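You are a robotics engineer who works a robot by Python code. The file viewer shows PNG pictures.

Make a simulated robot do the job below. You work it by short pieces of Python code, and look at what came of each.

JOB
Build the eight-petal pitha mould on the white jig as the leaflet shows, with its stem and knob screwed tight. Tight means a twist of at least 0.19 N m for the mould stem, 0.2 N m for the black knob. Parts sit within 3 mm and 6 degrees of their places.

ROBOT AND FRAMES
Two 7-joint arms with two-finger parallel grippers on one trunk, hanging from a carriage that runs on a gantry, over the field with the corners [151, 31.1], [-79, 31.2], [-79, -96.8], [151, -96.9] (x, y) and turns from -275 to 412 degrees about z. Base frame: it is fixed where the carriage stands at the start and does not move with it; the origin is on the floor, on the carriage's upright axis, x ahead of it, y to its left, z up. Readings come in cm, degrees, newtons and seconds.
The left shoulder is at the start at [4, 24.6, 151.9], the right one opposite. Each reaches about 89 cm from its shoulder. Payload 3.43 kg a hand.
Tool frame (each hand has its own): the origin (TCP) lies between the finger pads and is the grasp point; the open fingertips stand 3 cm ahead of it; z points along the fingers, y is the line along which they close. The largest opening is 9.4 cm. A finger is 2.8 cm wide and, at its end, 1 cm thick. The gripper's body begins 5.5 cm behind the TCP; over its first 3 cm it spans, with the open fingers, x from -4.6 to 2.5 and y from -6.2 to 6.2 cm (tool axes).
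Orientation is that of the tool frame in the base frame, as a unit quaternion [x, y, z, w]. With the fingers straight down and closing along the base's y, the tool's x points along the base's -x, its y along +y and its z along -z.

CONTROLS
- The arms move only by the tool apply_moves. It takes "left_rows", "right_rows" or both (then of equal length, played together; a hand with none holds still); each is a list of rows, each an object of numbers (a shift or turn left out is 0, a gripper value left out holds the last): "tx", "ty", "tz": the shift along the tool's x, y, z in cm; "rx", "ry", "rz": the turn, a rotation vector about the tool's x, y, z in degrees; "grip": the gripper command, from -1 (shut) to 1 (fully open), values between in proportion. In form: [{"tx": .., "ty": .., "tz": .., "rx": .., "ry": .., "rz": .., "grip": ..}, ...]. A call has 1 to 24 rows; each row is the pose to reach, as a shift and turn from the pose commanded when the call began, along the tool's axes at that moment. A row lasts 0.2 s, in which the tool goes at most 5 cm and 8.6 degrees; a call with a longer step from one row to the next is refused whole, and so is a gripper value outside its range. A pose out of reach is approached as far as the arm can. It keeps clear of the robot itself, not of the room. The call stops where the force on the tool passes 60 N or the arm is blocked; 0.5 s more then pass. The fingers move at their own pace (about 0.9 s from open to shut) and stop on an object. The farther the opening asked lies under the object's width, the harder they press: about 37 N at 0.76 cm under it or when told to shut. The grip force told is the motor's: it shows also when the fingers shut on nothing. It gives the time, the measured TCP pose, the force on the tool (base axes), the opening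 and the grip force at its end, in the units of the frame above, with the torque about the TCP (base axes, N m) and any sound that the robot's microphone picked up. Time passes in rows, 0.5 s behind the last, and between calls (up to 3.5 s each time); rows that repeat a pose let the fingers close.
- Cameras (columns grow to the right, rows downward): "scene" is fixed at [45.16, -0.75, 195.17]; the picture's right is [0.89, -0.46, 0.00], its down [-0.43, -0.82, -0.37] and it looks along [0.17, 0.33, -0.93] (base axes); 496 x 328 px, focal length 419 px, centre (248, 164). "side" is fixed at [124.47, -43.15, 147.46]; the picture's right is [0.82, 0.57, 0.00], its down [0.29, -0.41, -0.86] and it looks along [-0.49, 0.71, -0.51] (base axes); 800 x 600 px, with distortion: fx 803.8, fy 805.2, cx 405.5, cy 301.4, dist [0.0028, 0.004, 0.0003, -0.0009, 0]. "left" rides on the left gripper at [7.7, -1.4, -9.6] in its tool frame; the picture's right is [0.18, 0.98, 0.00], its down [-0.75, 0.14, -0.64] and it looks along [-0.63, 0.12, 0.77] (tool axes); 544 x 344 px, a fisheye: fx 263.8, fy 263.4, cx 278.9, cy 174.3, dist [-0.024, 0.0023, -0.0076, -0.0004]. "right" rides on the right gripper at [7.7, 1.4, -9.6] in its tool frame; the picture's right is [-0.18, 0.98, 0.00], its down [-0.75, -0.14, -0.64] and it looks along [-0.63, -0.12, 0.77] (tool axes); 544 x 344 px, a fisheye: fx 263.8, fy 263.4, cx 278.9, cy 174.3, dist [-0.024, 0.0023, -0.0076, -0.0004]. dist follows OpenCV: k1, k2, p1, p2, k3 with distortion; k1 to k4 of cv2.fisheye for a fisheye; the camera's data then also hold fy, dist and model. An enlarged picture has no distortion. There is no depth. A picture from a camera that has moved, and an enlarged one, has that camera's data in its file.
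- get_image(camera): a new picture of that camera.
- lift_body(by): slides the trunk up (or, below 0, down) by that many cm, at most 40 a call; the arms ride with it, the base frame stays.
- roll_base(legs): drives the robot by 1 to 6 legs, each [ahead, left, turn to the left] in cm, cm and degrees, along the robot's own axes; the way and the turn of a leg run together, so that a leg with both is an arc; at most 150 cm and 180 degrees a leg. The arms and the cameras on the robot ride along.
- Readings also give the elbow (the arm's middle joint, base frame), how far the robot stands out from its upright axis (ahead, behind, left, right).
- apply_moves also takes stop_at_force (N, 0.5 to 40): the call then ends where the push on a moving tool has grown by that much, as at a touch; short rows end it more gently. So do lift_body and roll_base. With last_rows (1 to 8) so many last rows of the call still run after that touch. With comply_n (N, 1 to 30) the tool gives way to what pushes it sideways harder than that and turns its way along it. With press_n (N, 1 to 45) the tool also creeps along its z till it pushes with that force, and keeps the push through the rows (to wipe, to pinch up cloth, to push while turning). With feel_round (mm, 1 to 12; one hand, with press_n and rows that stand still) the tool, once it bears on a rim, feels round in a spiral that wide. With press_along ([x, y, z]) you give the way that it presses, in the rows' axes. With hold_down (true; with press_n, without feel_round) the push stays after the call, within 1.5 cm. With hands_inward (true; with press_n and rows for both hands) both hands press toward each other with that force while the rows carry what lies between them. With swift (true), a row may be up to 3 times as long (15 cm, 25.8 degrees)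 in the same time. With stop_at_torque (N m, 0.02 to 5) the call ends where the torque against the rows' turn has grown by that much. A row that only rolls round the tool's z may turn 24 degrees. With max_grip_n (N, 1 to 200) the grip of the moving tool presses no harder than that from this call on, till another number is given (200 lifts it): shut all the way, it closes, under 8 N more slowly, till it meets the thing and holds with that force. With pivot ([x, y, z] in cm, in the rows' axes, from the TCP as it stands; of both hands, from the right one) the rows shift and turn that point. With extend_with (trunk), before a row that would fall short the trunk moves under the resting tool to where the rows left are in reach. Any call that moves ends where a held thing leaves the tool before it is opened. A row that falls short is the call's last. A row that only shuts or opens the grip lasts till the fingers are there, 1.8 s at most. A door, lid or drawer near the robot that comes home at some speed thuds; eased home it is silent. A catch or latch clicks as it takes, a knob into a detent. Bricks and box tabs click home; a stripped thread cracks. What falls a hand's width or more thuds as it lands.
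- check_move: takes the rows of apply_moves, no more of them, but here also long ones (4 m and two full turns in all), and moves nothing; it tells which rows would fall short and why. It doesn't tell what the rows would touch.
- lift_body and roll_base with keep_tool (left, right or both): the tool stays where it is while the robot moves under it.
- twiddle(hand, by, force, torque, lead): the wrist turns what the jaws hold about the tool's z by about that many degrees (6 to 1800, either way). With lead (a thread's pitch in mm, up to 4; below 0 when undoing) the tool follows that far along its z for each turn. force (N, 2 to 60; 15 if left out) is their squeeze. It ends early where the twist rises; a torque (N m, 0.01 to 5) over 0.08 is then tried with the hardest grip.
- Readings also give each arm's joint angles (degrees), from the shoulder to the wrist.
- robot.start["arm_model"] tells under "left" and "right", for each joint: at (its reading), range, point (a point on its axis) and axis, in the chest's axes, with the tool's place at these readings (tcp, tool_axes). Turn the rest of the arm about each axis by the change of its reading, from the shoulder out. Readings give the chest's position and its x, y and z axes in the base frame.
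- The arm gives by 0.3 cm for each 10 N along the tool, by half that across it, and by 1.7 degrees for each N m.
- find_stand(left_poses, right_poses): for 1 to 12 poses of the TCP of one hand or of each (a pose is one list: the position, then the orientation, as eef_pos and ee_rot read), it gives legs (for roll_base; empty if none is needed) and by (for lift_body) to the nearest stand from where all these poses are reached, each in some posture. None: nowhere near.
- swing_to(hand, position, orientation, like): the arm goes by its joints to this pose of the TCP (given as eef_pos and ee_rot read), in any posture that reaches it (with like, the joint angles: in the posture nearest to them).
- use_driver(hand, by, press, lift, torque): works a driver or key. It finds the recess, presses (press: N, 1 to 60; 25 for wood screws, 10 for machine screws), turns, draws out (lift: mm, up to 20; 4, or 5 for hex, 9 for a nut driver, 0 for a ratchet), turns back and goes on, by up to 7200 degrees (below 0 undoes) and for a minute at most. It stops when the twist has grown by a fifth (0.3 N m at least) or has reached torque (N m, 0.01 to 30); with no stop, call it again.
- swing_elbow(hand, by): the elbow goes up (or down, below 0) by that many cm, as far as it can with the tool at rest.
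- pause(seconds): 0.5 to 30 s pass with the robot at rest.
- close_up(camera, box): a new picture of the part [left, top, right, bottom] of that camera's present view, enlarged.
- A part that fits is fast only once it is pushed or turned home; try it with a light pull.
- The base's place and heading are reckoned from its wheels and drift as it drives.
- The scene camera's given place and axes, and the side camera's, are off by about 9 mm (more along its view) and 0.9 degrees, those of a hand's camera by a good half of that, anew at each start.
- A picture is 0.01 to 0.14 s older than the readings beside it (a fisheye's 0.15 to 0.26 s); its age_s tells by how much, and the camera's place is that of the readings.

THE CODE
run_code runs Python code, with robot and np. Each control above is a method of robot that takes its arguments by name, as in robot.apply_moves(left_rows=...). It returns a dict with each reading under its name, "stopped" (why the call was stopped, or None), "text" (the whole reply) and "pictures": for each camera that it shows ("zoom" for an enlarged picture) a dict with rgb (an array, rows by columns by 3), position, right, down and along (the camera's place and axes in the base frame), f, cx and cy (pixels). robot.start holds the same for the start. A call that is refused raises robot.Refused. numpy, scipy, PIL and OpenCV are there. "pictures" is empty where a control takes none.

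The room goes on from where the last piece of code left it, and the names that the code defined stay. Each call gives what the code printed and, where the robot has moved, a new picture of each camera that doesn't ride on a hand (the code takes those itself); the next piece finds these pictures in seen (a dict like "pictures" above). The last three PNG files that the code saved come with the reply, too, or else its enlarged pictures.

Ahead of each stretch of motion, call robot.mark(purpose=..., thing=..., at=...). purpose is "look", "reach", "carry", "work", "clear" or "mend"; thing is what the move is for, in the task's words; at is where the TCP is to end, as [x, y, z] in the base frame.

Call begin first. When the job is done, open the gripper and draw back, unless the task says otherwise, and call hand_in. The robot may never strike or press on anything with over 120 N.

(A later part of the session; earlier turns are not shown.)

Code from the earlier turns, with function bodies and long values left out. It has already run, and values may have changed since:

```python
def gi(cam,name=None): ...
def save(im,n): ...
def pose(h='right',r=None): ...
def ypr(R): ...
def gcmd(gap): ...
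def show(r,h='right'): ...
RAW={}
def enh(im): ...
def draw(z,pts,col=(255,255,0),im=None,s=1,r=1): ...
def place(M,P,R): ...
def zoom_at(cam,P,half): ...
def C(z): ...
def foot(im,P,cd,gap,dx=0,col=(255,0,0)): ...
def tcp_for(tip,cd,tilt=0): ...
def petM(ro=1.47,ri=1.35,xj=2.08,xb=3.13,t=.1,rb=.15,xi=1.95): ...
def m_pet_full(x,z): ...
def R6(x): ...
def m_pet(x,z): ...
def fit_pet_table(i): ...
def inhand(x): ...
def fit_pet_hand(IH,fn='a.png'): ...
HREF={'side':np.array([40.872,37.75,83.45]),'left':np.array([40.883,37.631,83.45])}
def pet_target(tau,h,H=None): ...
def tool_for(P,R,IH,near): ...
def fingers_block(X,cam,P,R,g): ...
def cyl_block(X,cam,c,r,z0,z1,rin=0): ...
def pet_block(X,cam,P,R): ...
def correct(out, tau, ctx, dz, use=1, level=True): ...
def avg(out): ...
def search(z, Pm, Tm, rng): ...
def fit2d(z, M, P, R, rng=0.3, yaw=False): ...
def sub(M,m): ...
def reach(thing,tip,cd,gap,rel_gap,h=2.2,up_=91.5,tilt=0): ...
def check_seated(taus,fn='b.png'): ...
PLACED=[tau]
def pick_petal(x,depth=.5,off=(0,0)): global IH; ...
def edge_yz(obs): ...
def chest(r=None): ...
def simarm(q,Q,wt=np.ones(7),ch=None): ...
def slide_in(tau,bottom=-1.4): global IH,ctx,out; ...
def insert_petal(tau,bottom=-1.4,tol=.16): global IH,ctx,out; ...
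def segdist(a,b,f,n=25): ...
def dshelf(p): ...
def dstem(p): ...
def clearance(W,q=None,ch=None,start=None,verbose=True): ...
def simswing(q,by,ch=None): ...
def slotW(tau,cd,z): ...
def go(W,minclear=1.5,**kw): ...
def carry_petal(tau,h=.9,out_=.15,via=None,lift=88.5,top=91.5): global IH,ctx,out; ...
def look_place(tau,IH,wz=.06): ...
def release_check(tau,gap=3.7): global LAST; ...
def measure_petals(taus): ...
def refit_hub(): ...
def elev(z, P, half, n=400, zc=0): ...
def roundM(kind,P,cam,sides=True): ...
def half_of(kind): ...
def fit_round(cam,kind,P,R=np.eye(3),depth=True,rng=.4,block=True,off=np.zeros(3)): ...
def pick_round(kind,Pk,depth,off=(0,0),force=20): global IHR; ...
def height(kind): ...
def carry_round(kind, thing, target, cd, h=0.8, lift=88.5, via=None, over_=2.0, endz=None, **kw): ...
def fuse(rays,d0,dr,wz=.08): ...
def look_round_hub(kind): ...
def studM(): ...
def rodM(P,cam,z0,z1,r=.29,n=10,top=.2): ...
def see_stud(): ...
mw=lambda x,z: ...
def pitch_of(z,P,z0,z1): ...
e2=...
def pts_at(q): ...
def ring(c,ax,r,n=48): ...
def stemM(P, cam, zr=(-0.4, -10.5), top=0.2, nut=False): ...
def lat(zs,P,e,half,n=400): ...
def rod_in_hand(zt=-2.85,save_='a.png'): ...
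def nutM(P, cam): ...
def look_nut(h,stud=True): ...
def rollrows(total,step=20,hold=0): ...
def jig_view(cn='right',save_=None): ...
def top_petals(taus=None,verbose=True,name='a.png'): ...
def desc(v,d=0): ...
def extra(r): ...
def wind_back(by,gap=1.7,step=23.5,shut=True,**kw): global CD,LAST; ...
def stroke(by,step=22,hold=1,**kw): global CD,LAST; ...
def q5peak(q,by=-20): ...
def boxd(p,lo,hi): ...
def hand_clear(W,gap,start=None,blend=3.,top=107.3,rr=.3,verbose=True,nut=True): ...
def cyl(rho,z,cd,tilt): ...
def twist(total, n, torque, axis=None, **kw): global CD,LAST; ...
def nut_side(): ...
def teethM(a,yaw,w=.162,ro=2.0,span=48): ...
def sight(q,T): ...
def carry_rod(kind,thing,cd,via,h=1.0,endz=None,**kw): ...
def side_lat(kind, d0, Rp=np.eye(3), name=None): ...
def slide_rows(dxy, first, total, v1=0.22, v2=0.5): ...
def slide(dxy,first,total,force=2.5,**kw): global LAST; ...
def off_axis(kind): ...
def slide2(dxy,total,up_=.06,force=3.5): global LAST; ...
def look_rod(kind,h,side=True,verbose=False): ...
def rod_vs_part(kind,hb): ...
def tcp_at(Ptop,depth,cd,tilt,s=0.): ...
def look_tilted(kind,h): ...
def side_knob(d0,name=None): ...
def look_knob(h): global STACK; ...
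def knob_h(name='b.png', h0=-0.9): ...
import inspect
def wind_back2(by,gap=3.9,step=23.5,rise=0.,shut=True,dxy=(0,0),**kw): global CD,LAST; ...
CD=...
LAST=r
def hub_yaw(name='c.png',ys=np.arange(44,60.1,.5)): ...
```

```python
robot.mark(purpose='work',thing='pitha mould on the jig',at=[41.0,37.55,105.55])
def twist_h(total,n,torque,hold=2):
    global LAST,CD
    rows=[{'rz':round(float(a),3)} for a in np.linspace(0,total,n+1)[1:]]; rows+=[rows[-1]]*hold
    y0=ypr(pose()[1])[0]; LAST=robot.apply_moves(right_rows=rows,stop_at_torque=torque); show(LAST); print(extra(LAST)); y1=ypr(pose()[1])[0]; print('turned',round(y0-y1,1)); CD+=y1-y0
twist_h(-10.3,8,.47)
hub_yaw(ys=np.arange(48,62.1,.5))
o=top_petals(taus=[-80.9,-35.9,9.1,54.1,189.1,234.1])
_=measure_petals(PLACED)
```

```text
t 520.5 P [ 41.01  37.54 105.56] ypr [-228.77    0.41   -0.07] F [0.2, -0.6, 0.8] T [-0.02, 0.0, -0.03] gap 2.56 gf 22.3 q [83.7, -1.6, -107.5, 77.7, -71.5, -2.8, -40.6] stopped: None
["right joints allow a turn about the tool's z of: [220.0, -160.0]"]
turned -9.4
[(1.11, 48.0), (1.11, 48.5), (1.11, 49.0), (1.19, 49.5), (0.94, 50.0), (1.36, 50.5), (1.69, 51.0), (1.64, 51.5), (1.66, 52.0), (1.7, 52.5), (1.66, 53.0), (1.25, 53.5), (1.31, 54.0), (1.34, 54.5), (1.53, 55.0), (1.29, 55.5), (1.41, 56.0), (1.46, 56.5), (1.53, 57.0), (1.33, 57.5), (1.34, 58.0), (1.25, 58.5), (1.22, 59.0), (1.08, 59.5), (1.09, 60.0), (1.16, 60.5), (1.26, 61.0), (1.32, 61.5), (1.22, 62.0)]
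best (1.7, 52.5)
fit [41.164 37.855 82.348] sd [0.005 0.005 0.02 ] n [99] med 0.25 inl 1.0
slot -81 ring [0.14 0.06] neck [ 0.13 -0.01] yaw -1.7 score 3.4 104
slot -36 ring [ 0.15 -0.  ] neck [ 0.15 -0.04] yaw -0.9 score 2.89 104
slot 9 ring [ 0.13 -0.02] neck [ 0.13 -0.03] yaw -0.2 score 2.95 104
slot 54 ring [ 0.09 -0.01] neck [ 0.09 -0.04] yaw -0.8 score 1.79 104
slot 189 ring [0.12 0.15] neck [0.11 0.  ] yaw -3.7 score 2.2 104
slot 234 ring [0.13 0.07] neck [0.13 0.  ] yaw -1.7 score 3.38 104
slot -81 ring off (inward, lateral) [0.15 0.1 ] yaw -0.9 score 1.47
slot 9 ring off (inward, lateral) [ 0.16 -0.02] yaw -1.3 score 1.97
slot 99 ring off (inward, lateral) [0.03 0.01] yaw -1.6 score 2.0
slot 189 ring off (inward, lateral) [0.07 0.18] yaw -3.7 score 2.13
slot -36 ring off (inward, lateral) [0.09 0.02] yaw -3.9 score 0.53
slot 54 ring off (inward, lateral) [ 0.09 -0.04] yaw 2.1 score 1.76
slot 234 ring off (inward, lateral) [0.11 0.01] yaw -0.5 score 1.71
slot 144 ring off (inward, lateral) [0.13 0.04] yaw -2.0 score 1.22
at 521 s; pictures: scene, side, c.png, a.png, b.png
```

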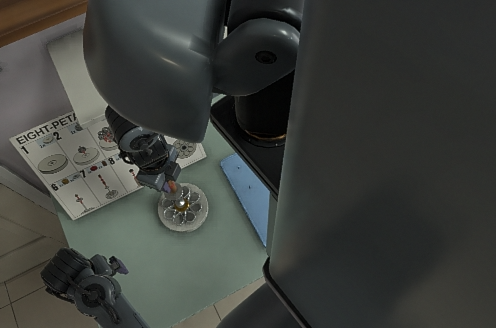

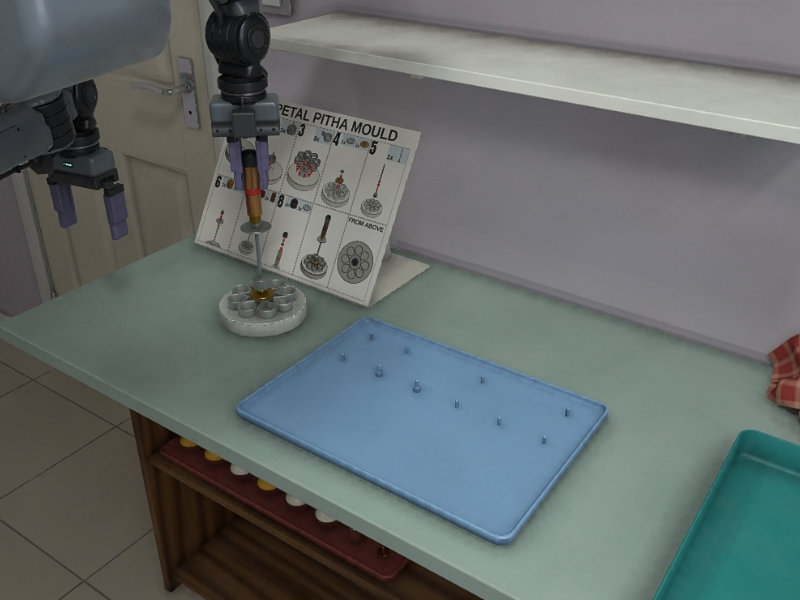

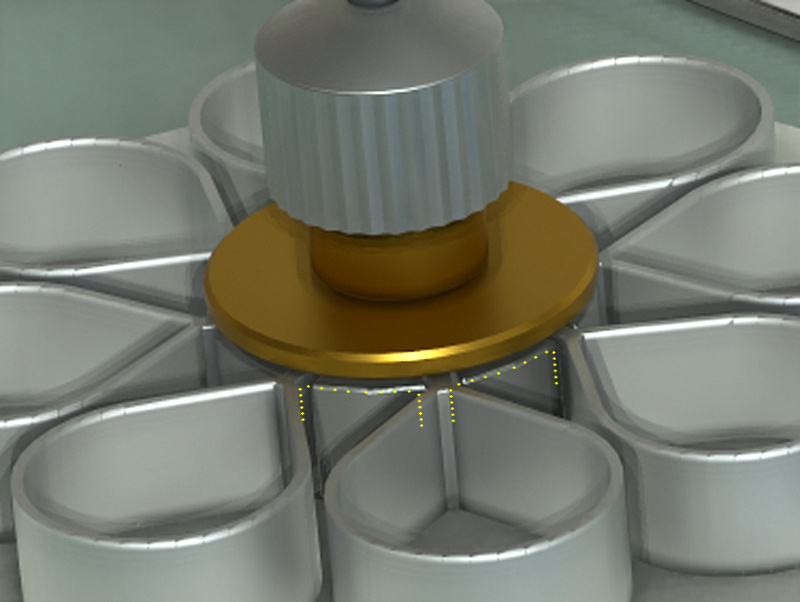

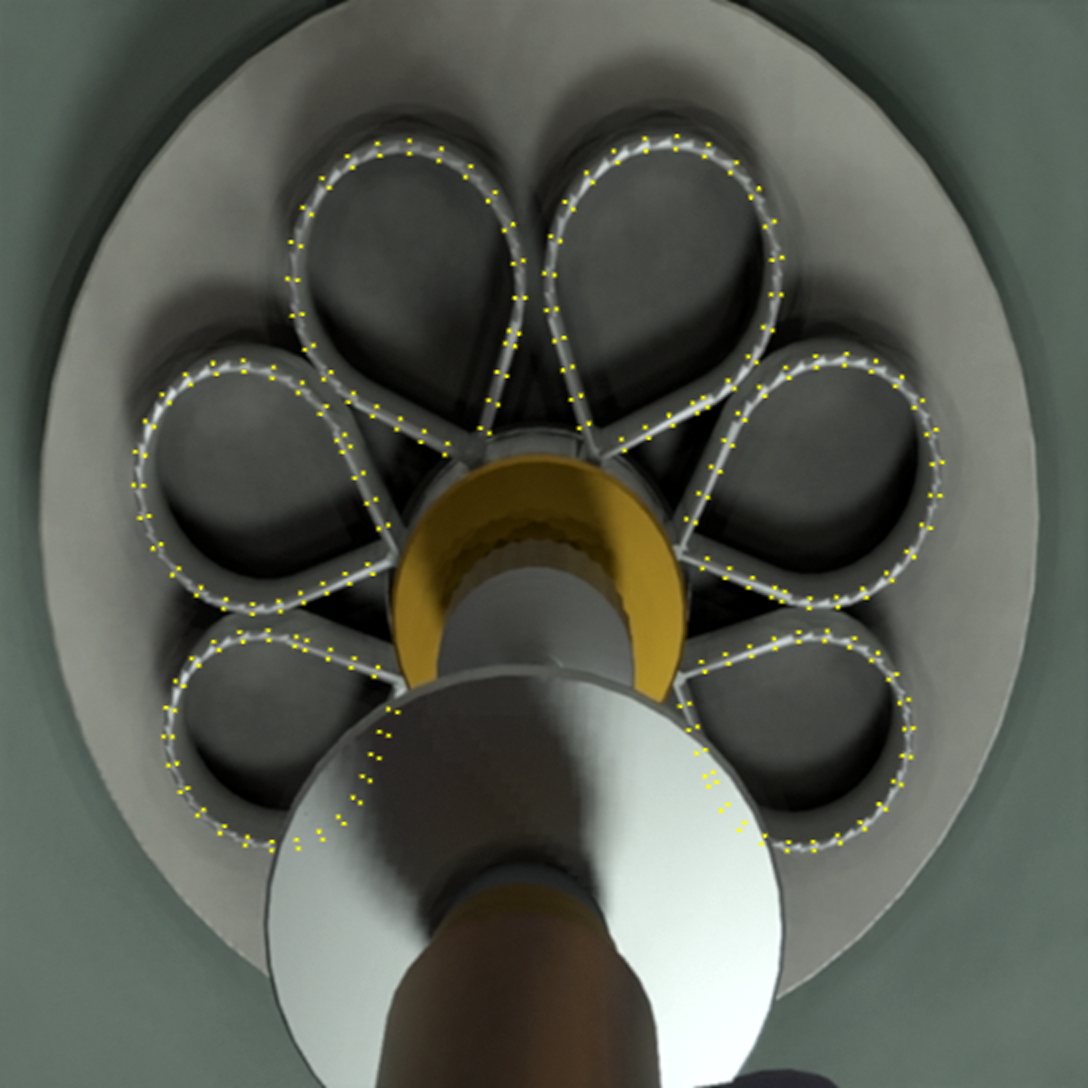

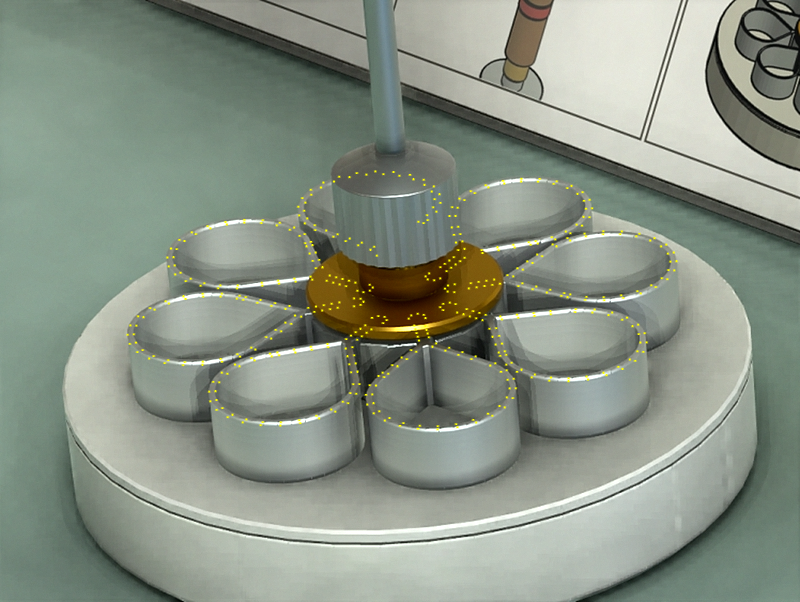

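```python
robot.mark(purpose='work',thing='petals of the pitha mould',at=[41.0,37.55,105.55])
twist_h(-6.2,5,.12)
hub_yaw(ys=np.arange(54,66.1,.5))
o=top_petals(taus=[-80.9,-35.9,9.1,54.1,189.1,234.1])
_=measure_petals(PLACED)
```

```text
t 522.2 P [ 41.01  37.51 105.56] ypr [-223.18    0.36    0.02] F [0.2, -0.2, -1.4] T [-0.03, 0.0, -0.04] gap 2.57 gf 21.6 q [84.3, -1.8, -108.4, 77.9, -70.8, -2.0, -45.9] stopped: stopped in row 6 (right hand): the torque grew by the amount asked; the commanded pose is now the measured one
["right joints allow a turn about the tool's z of: [220.0, -150.0]", 'stopped in row 6 (right hand): the torque grew by the amount asked; the commanded pose is now the measured one']
turned -5.6
[(1.39, 54.0), (1.59, 54.5), (1.56, 55.0), (1.24, 55.5), (1.28, 56.0), (1.34, 56.5), (1.25, 57.0), (1.17, 57.5), (1.24, 58.0), (1.45, 58.5), (1.49, 59.0), (1.46, 59.5), (1.5, 60.0), (1.46, 60.5), (1.42, 61.0), (1.42, 61.5), (1.42, 62.0), (1.3, 62.5), (1.06, 63.0), (1.09, 63.5), (1.13, 64.0), (1.23, 64.5), (1.3, 65.0), (1.38, 65.5), (1.22, 66.0)]
best (1.59, 54.5)
fit [41.138 37.799 82.318] sd [0.005 0.005 0.019] n [96] med 0.24 inl 1.0
slot -81 ring [ 0.15 -0.03] neck [ 0.15 -0.15] yaw -3.1 score 3.35 104
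slot -36 ring [ 0.16 -0.09] neck [0.16 0.02] yaw 2.8 score 2.48 104
slot 9 ring [ 0.13 -0.11] neck [ 0.13 -0.01] yaw 2.3 score 2.47 104
slot 54 ring [ 0.08 -0.09] neck [ 0.08 -0.21] yaw -2.8 score 1.74 104
slot 189 ring [0.11 0.02] neck [ 0.1  -0.13] yaw -3.8 score 2.04 104
slot 234 ring [0.15 0.01] neck [ 0.15 -0.13] yaw -3.6 score 3.15 104
slot -81 ring off (inward, lateral) [0.16 0.01] yaw 0.6 score 1.38
slot 9 ring off (inward, lateral) [ 0.19 -0.12] yaw 0.6 score 1.72
slot 99 ring off (inward, lateral) [-0.06  0.01] yaw -3.3 score 1.7
slot 189 ring off (inward, lateral) [0.08 0.03] yaw -3.0 score 2.16
slot -36 ring off (inward, lateral) [ 0.11 -0.08] yaw 3.8 score 0.53
slot 54 ring off (inward, lateral) [ 0.09 -0.14] yaw 0.1 score 1.72
slot 234 ring off (inward, lateral) [0.13 0.04] yaw 0.9 score 1.55
slot 144 ring off (inward, lateral) [ 0.14 -0.03] yaw 1.8 score 1.17
at 522 s; pictures: scene, side, c.png, a.png, b.png
```

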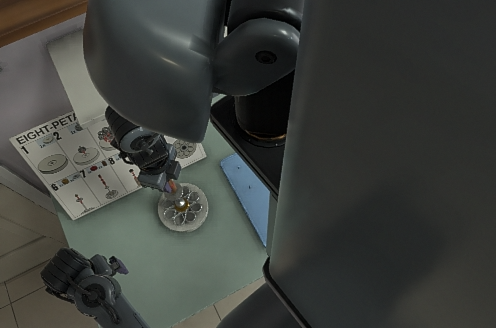

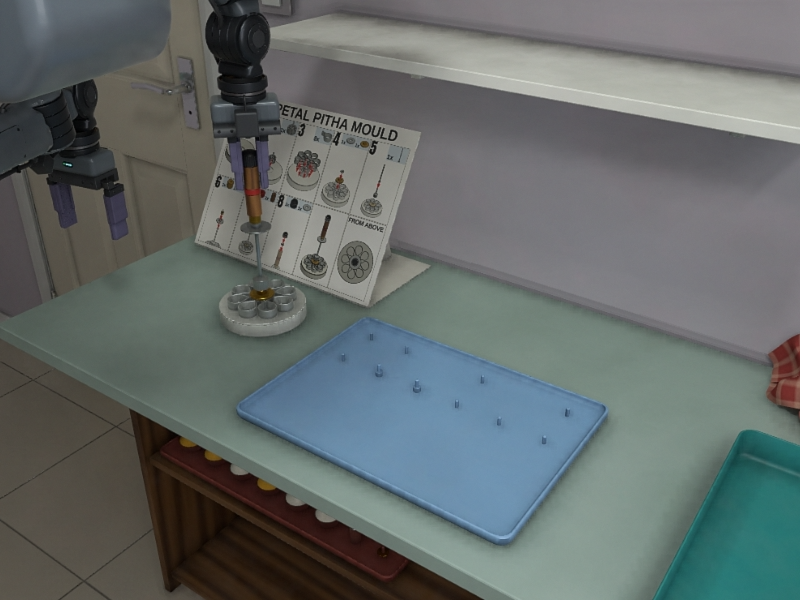

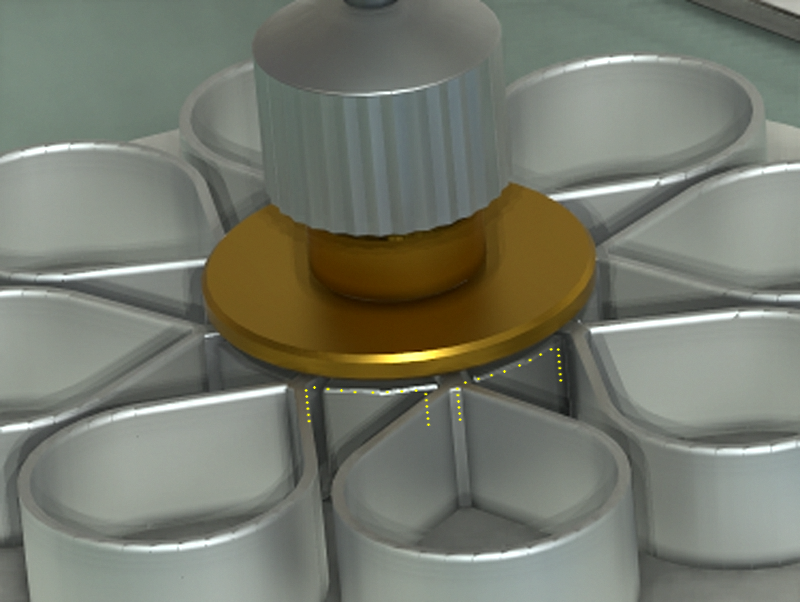

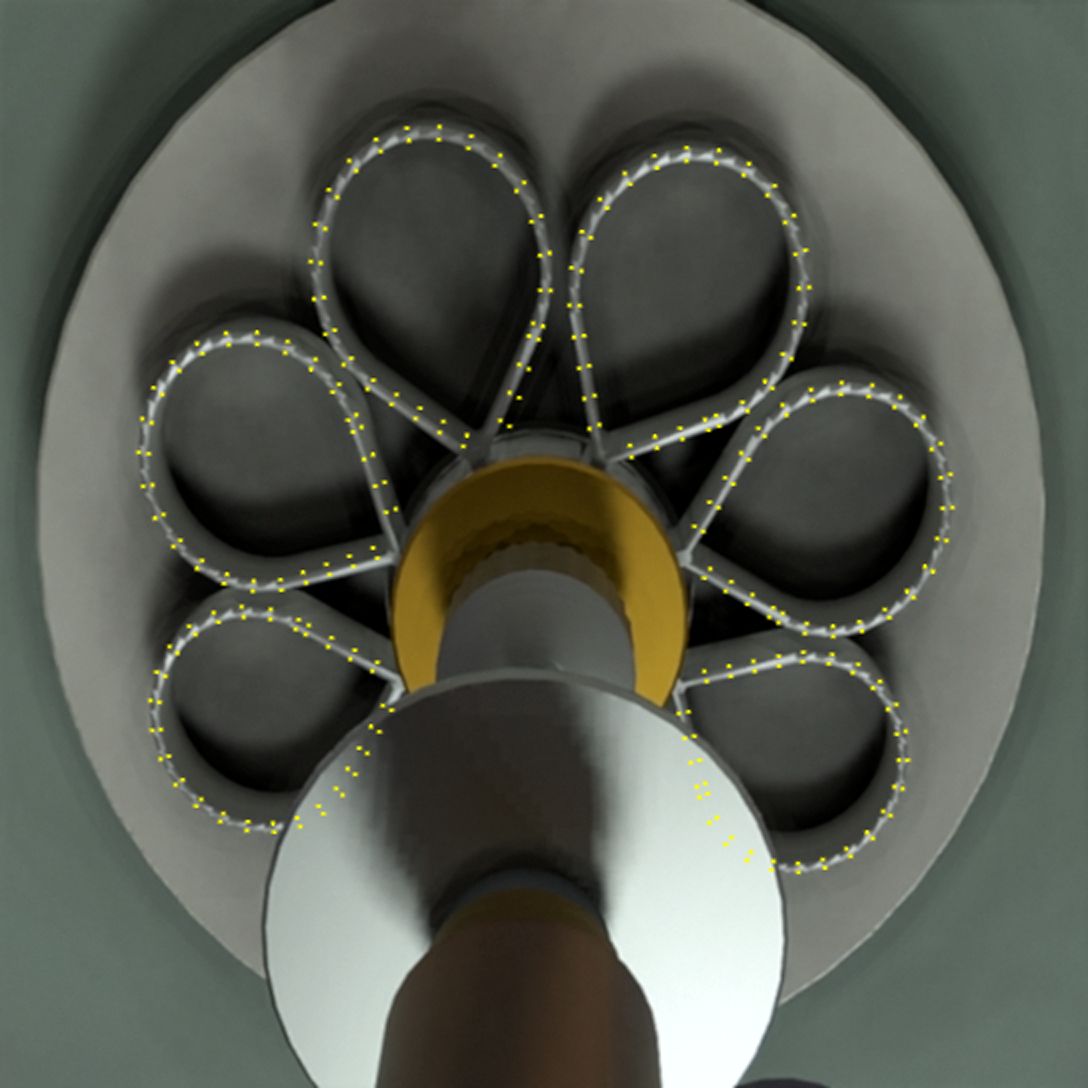

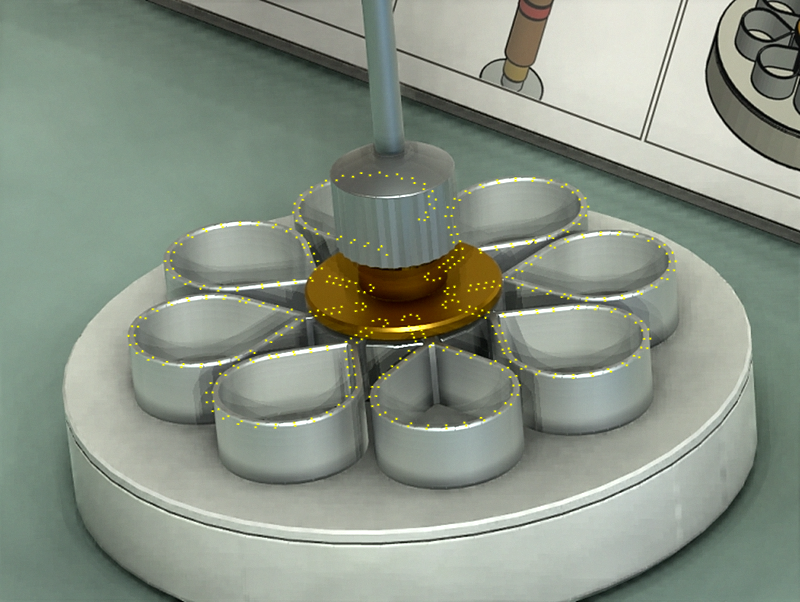

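```python
robot.mark(purpose='work',thing='pitha mould on the jig',at=[41.0,37.55,105.55])
twist_h(6.8,5,.2)
hub_yaw(ys=np.arange(48,60.1,.5))
o=top_petals(taus=[-80.9,-35.9,9.1,54.1,189.1,234.1])
_=measure_petals(PLACED)
```

```text
t 523.7 P [ 41.03  37.54 105.56] ypr [-229.8     0.36    0.04] F [-0.6, 0.2, -0.3] T [0.02, -0.03, 0.04] gap 2.57 gf 21.3 q [83.5, -1.5, -107.2, 77.7, -71.7, -3.0, -39.8] stopped: None
["right joints allow a turn about the tool's z of: [210.0, -160.0]"]
turned 6.6
[(1.21, 48.0), (1.29, 48.5), (1.39, 49.0), (1.45, 49.5), (1.47, 50.0), (1.08, 50.5), (1.34, 51.0), (1.74, 51.5), (1.76, 52.0), (1.77, 52.5), (1.79, 53.0), (1.76, 53.5), (1.53, 54.0), (1.35, 54.5), (1.36, 55.0), (1.03, 55.5), (1.13, 56.0), (1.2, 56.5), (1.3, 57.0), (1.44, 57.5), (1.44, 58.0), (1.3, 58.5), (1.19, 59.0), (1.22, 59.5), (0.91, 60.0)]
best (1.79, 53.0)
fit [41.036 37.844 82.338] sd [0.005 0.005 0.019] n [94] med 0.24 inl 1.0
slot -81 ring [0.14 0.04] neck [ 0.14 -0.03] yaw -1.5 score 3.56 104
slot -36 ring [ 0.14 -0.01] neck [ 0.14 -0.04] yaw -0.8 score 2.84 104
slot 9 ring [ 0.13 -0.02] neck [ 0.13 -0.03] yaw -0.3 score 2.91 104
slot 54 ring [ 0.11 -0.02] neck [ 0.11 -0.03] yaw -0.3 score 1.7 104
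slot 189 ring [0.12 0.06] neck [ 0.11 -0.03] yaw -2.1 score 2.49 104
slot 234 ring [0.13 0.06] neck [ 0.13 -0.02] yaw -1.8 score 3.38 104
slot -81 ring off (inward, lateral) [0.15 0.08] yaw -1.4 score 1.46
slot 9 ring off (inward, lateral) [ 0.17 -0.03] yaw -0.8 score 1.91
slot 99 ring off (inward, lateral) [ 0.05 -0.01] yaw -1.2 score 1.99
slot 189 ring off (inward, lateral) [0.08 0.08] yaw -1.7 score 2.07
slot -36 ring off (inward, lateral) [0.09 0.01] yaw -0.9 score 0.58
slot 54 ring off (inward, lateral) [ 0.11 -0.06] yaw 0.1 score 1.74
slot 234 ring off (inward, lateral) [ 0.11 -0.  ] yaw -0.8 score 1.71
slot 144 ring off (inward, lateral) [0.09 0.03] yaw -1.2 score 1.22
at 524 s; pictures: scene, side, c.png, a.png, b.png
```

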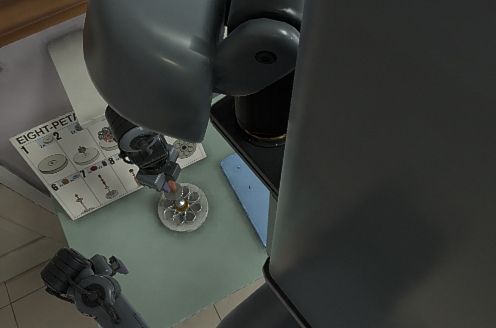

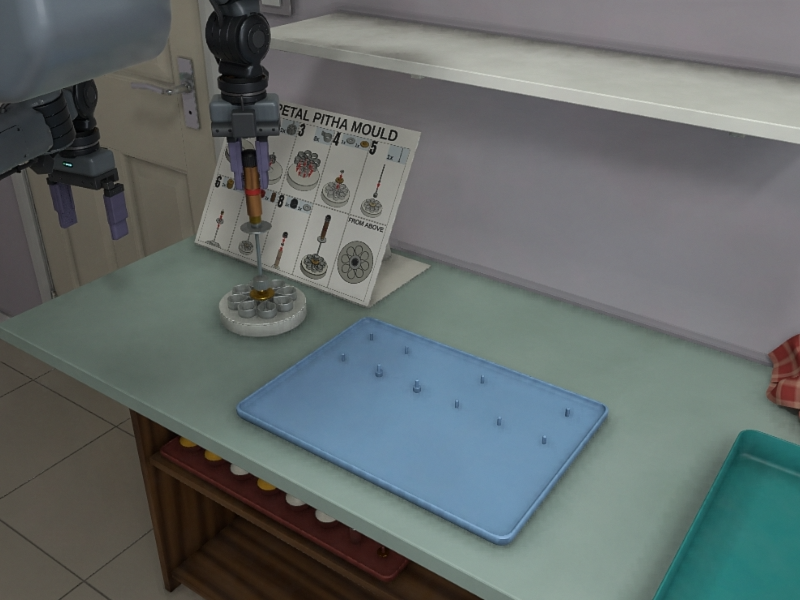

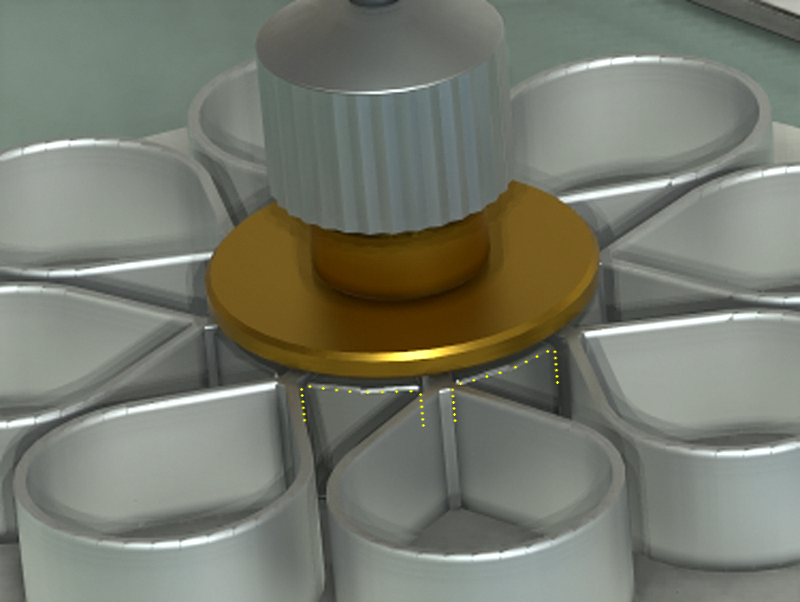

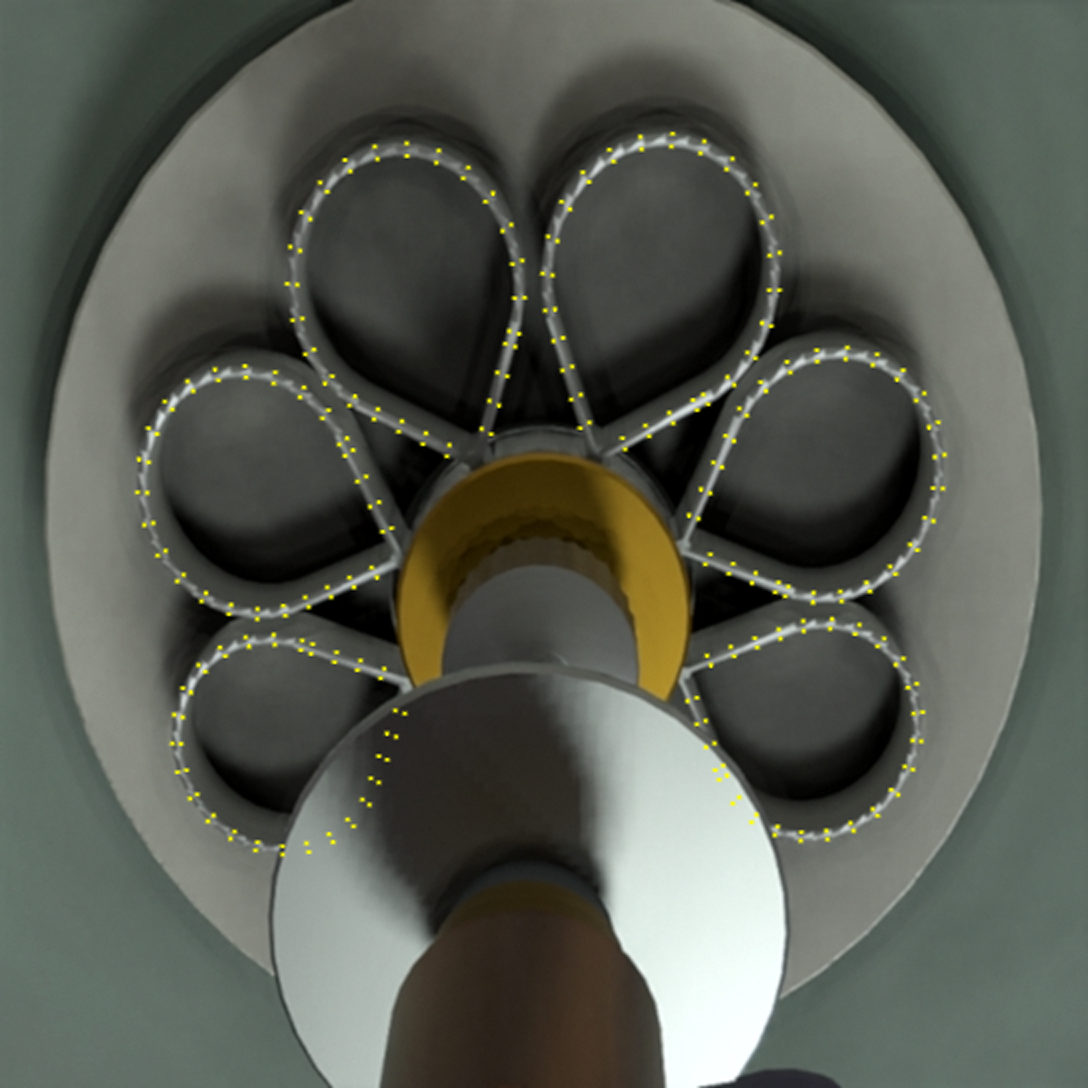

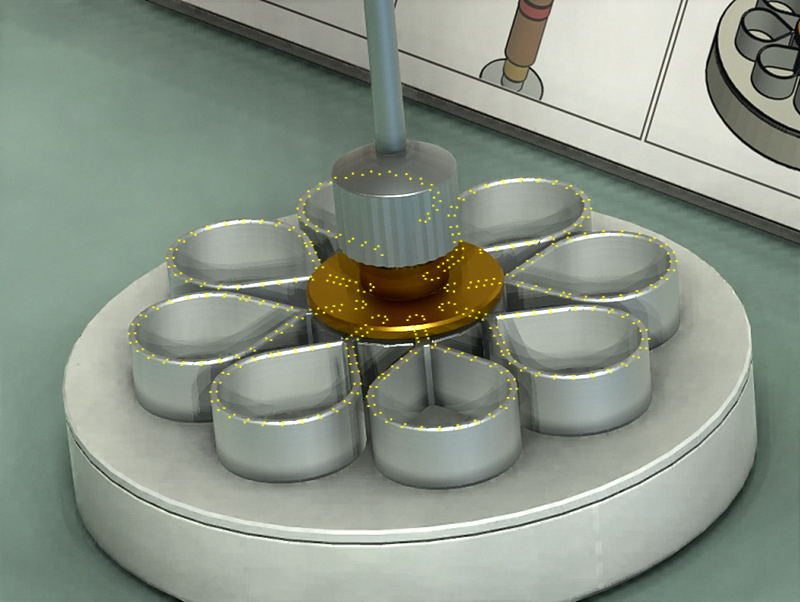

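```python
STEM_ON_TRAY=None
cd=CD
print(cd)
robot.mark(purpose='clear',thing='black knob',at=[47,19,112])
```

```text
-229.91092065405235
at 524 s; pictures: none, as the robot has not moved
```

```python
robot.mark(purpose='clear',thing='black knob',at=[47,19,112])
r=go([[43.6,34.5,106.1,cd,0],[45.6,29.3,108.5,cd,0],[47,19,112,cd,0]],minclear=1.0,pre=gcmd(5.2),grip=1.,g0=gcmd(5.2),v=2.8,hold=2)
```

```text
forecast clear [ 2.3 99. ] q [  85.    1. -101.  120.  -83.   -9.   -1.]
t 527.1 P [ 46.79  18.97 112.  ] ypr [-230.21   -0.3     0.11] F [0.1, 0.3, 0.4] T [0.0, -0.01, -0.02] gap 9.39 gf 0.0 q [97.0, -2.5, -109.6, 121.3, -69.2, -3.8, 2.7] stopped: None
elbow [67.86, 35.78, 149.05] ["right joints allow a turn about the tool's z of: [170.0, -180.0]"]
at 527 s; pictures: scene, side
```

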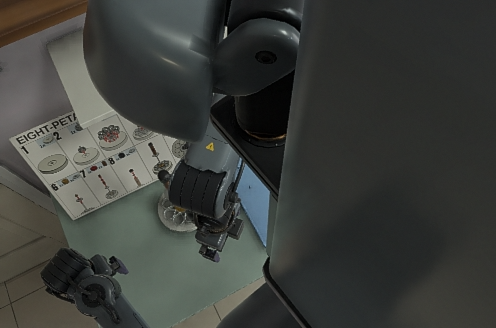

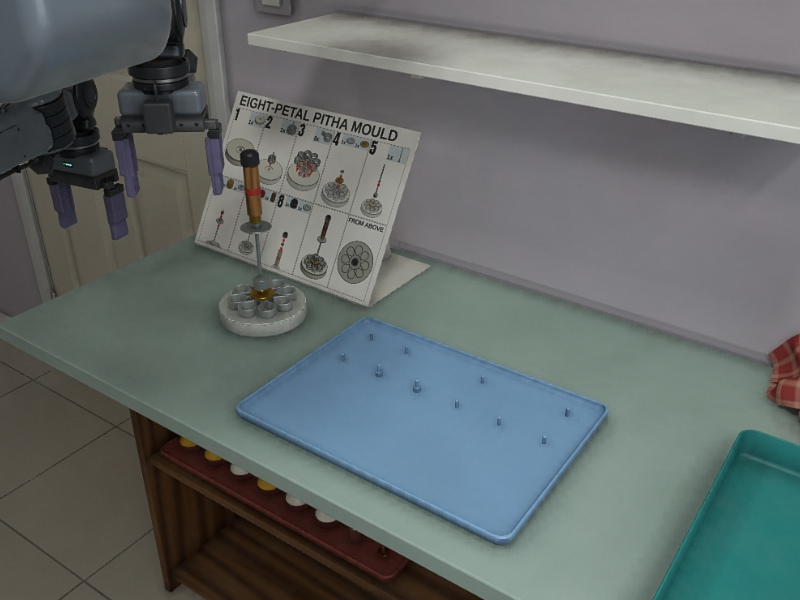

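```python
_=measure_petals(PLACED)
z=robot.close_up(camera='side',box=[170,135,350,345])['pictures']['zoom']; save(enh(z['rgb']),'a.png')
z=robot.close_up(camera='side',box=[190,85,430,310])['pictures']['zoom']; save(enh(z['rgb']),'c.png')
print('knob',knob_h('d.png',h0=-1.25))
import shutil
save(enh(robot.close_up(camera='side',box=[170,135,350,345])['pictures']['zoom']['rgb']),'a.png'); save(enh(z['rgb']),'c.png')
```

```text
slot -81 ring off (inward, lateral) [0.15 0.08] yaw -0.5 score 1.4
slot 9 ring off (inward, lateral) [ 0.17 -0.03] yaw -0.9 score 1.82
slot 99 ring off (inward, lateral) [ 0.05 -0.01] yaw -1.3 score 1.95
slot 189 ring off (inward, lateral) [0.08 0.08] yaw -1.9 score 2.04
slot -36 ring off (inward, lateral) [0.09 0.01] yaw 1.6 score 0.51
slot 54 ring off (inward, lateral) [ 0.1  -0.06] yaw 2.5 score 1.67
slot 234 ring off (inward, lateral) [0.11 0.  ] yaw -1.2 score 1.69
slot 144 ring off (inward, lateral) [0.15 0.02] yaw 0.5 score 1.21
knob -1.287
at 527 s; pictures: d.png, a.png, c.png
```

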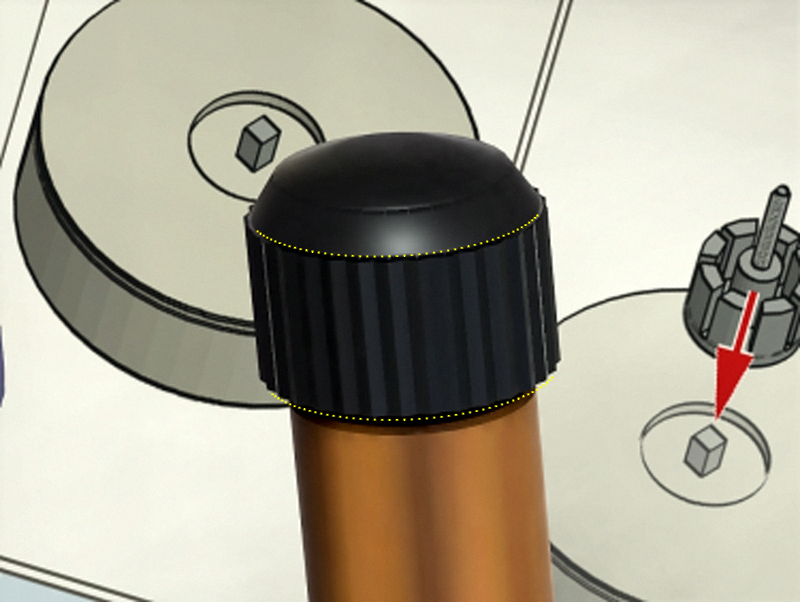

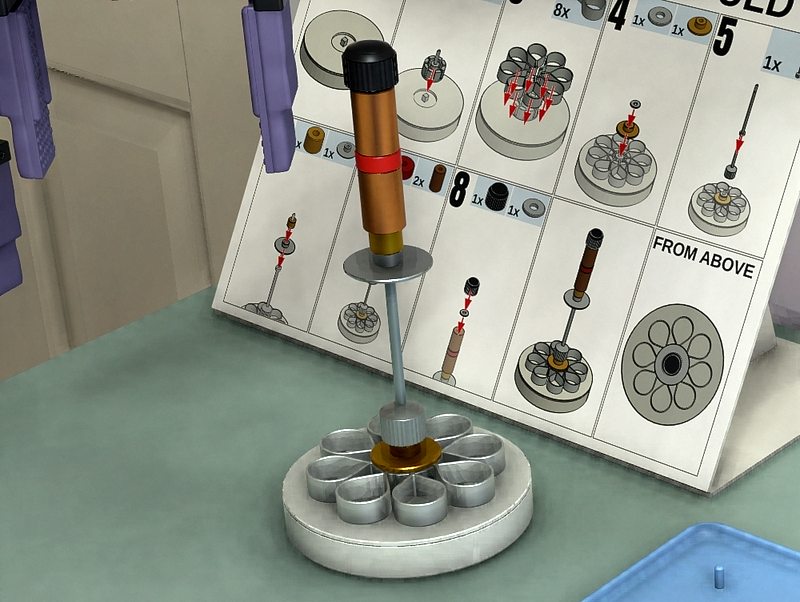

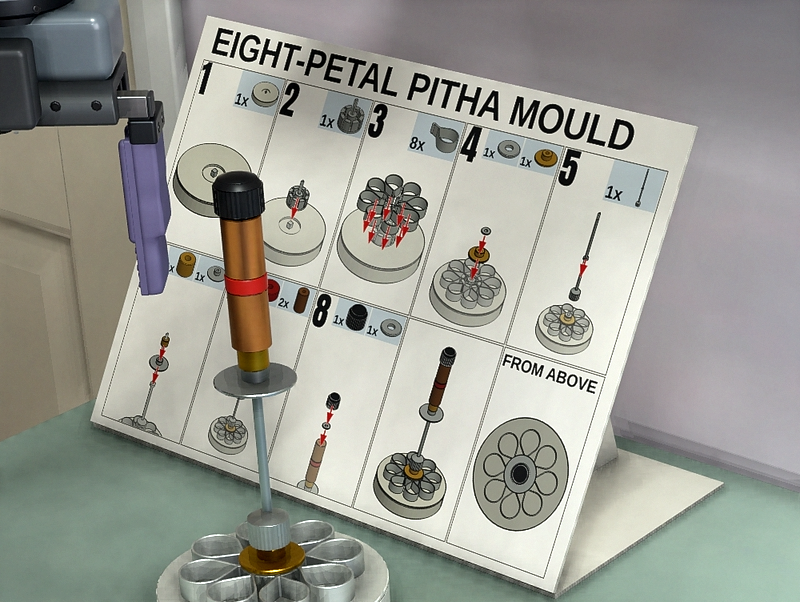

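Request:
hand_in()

```text
Handed in.
```

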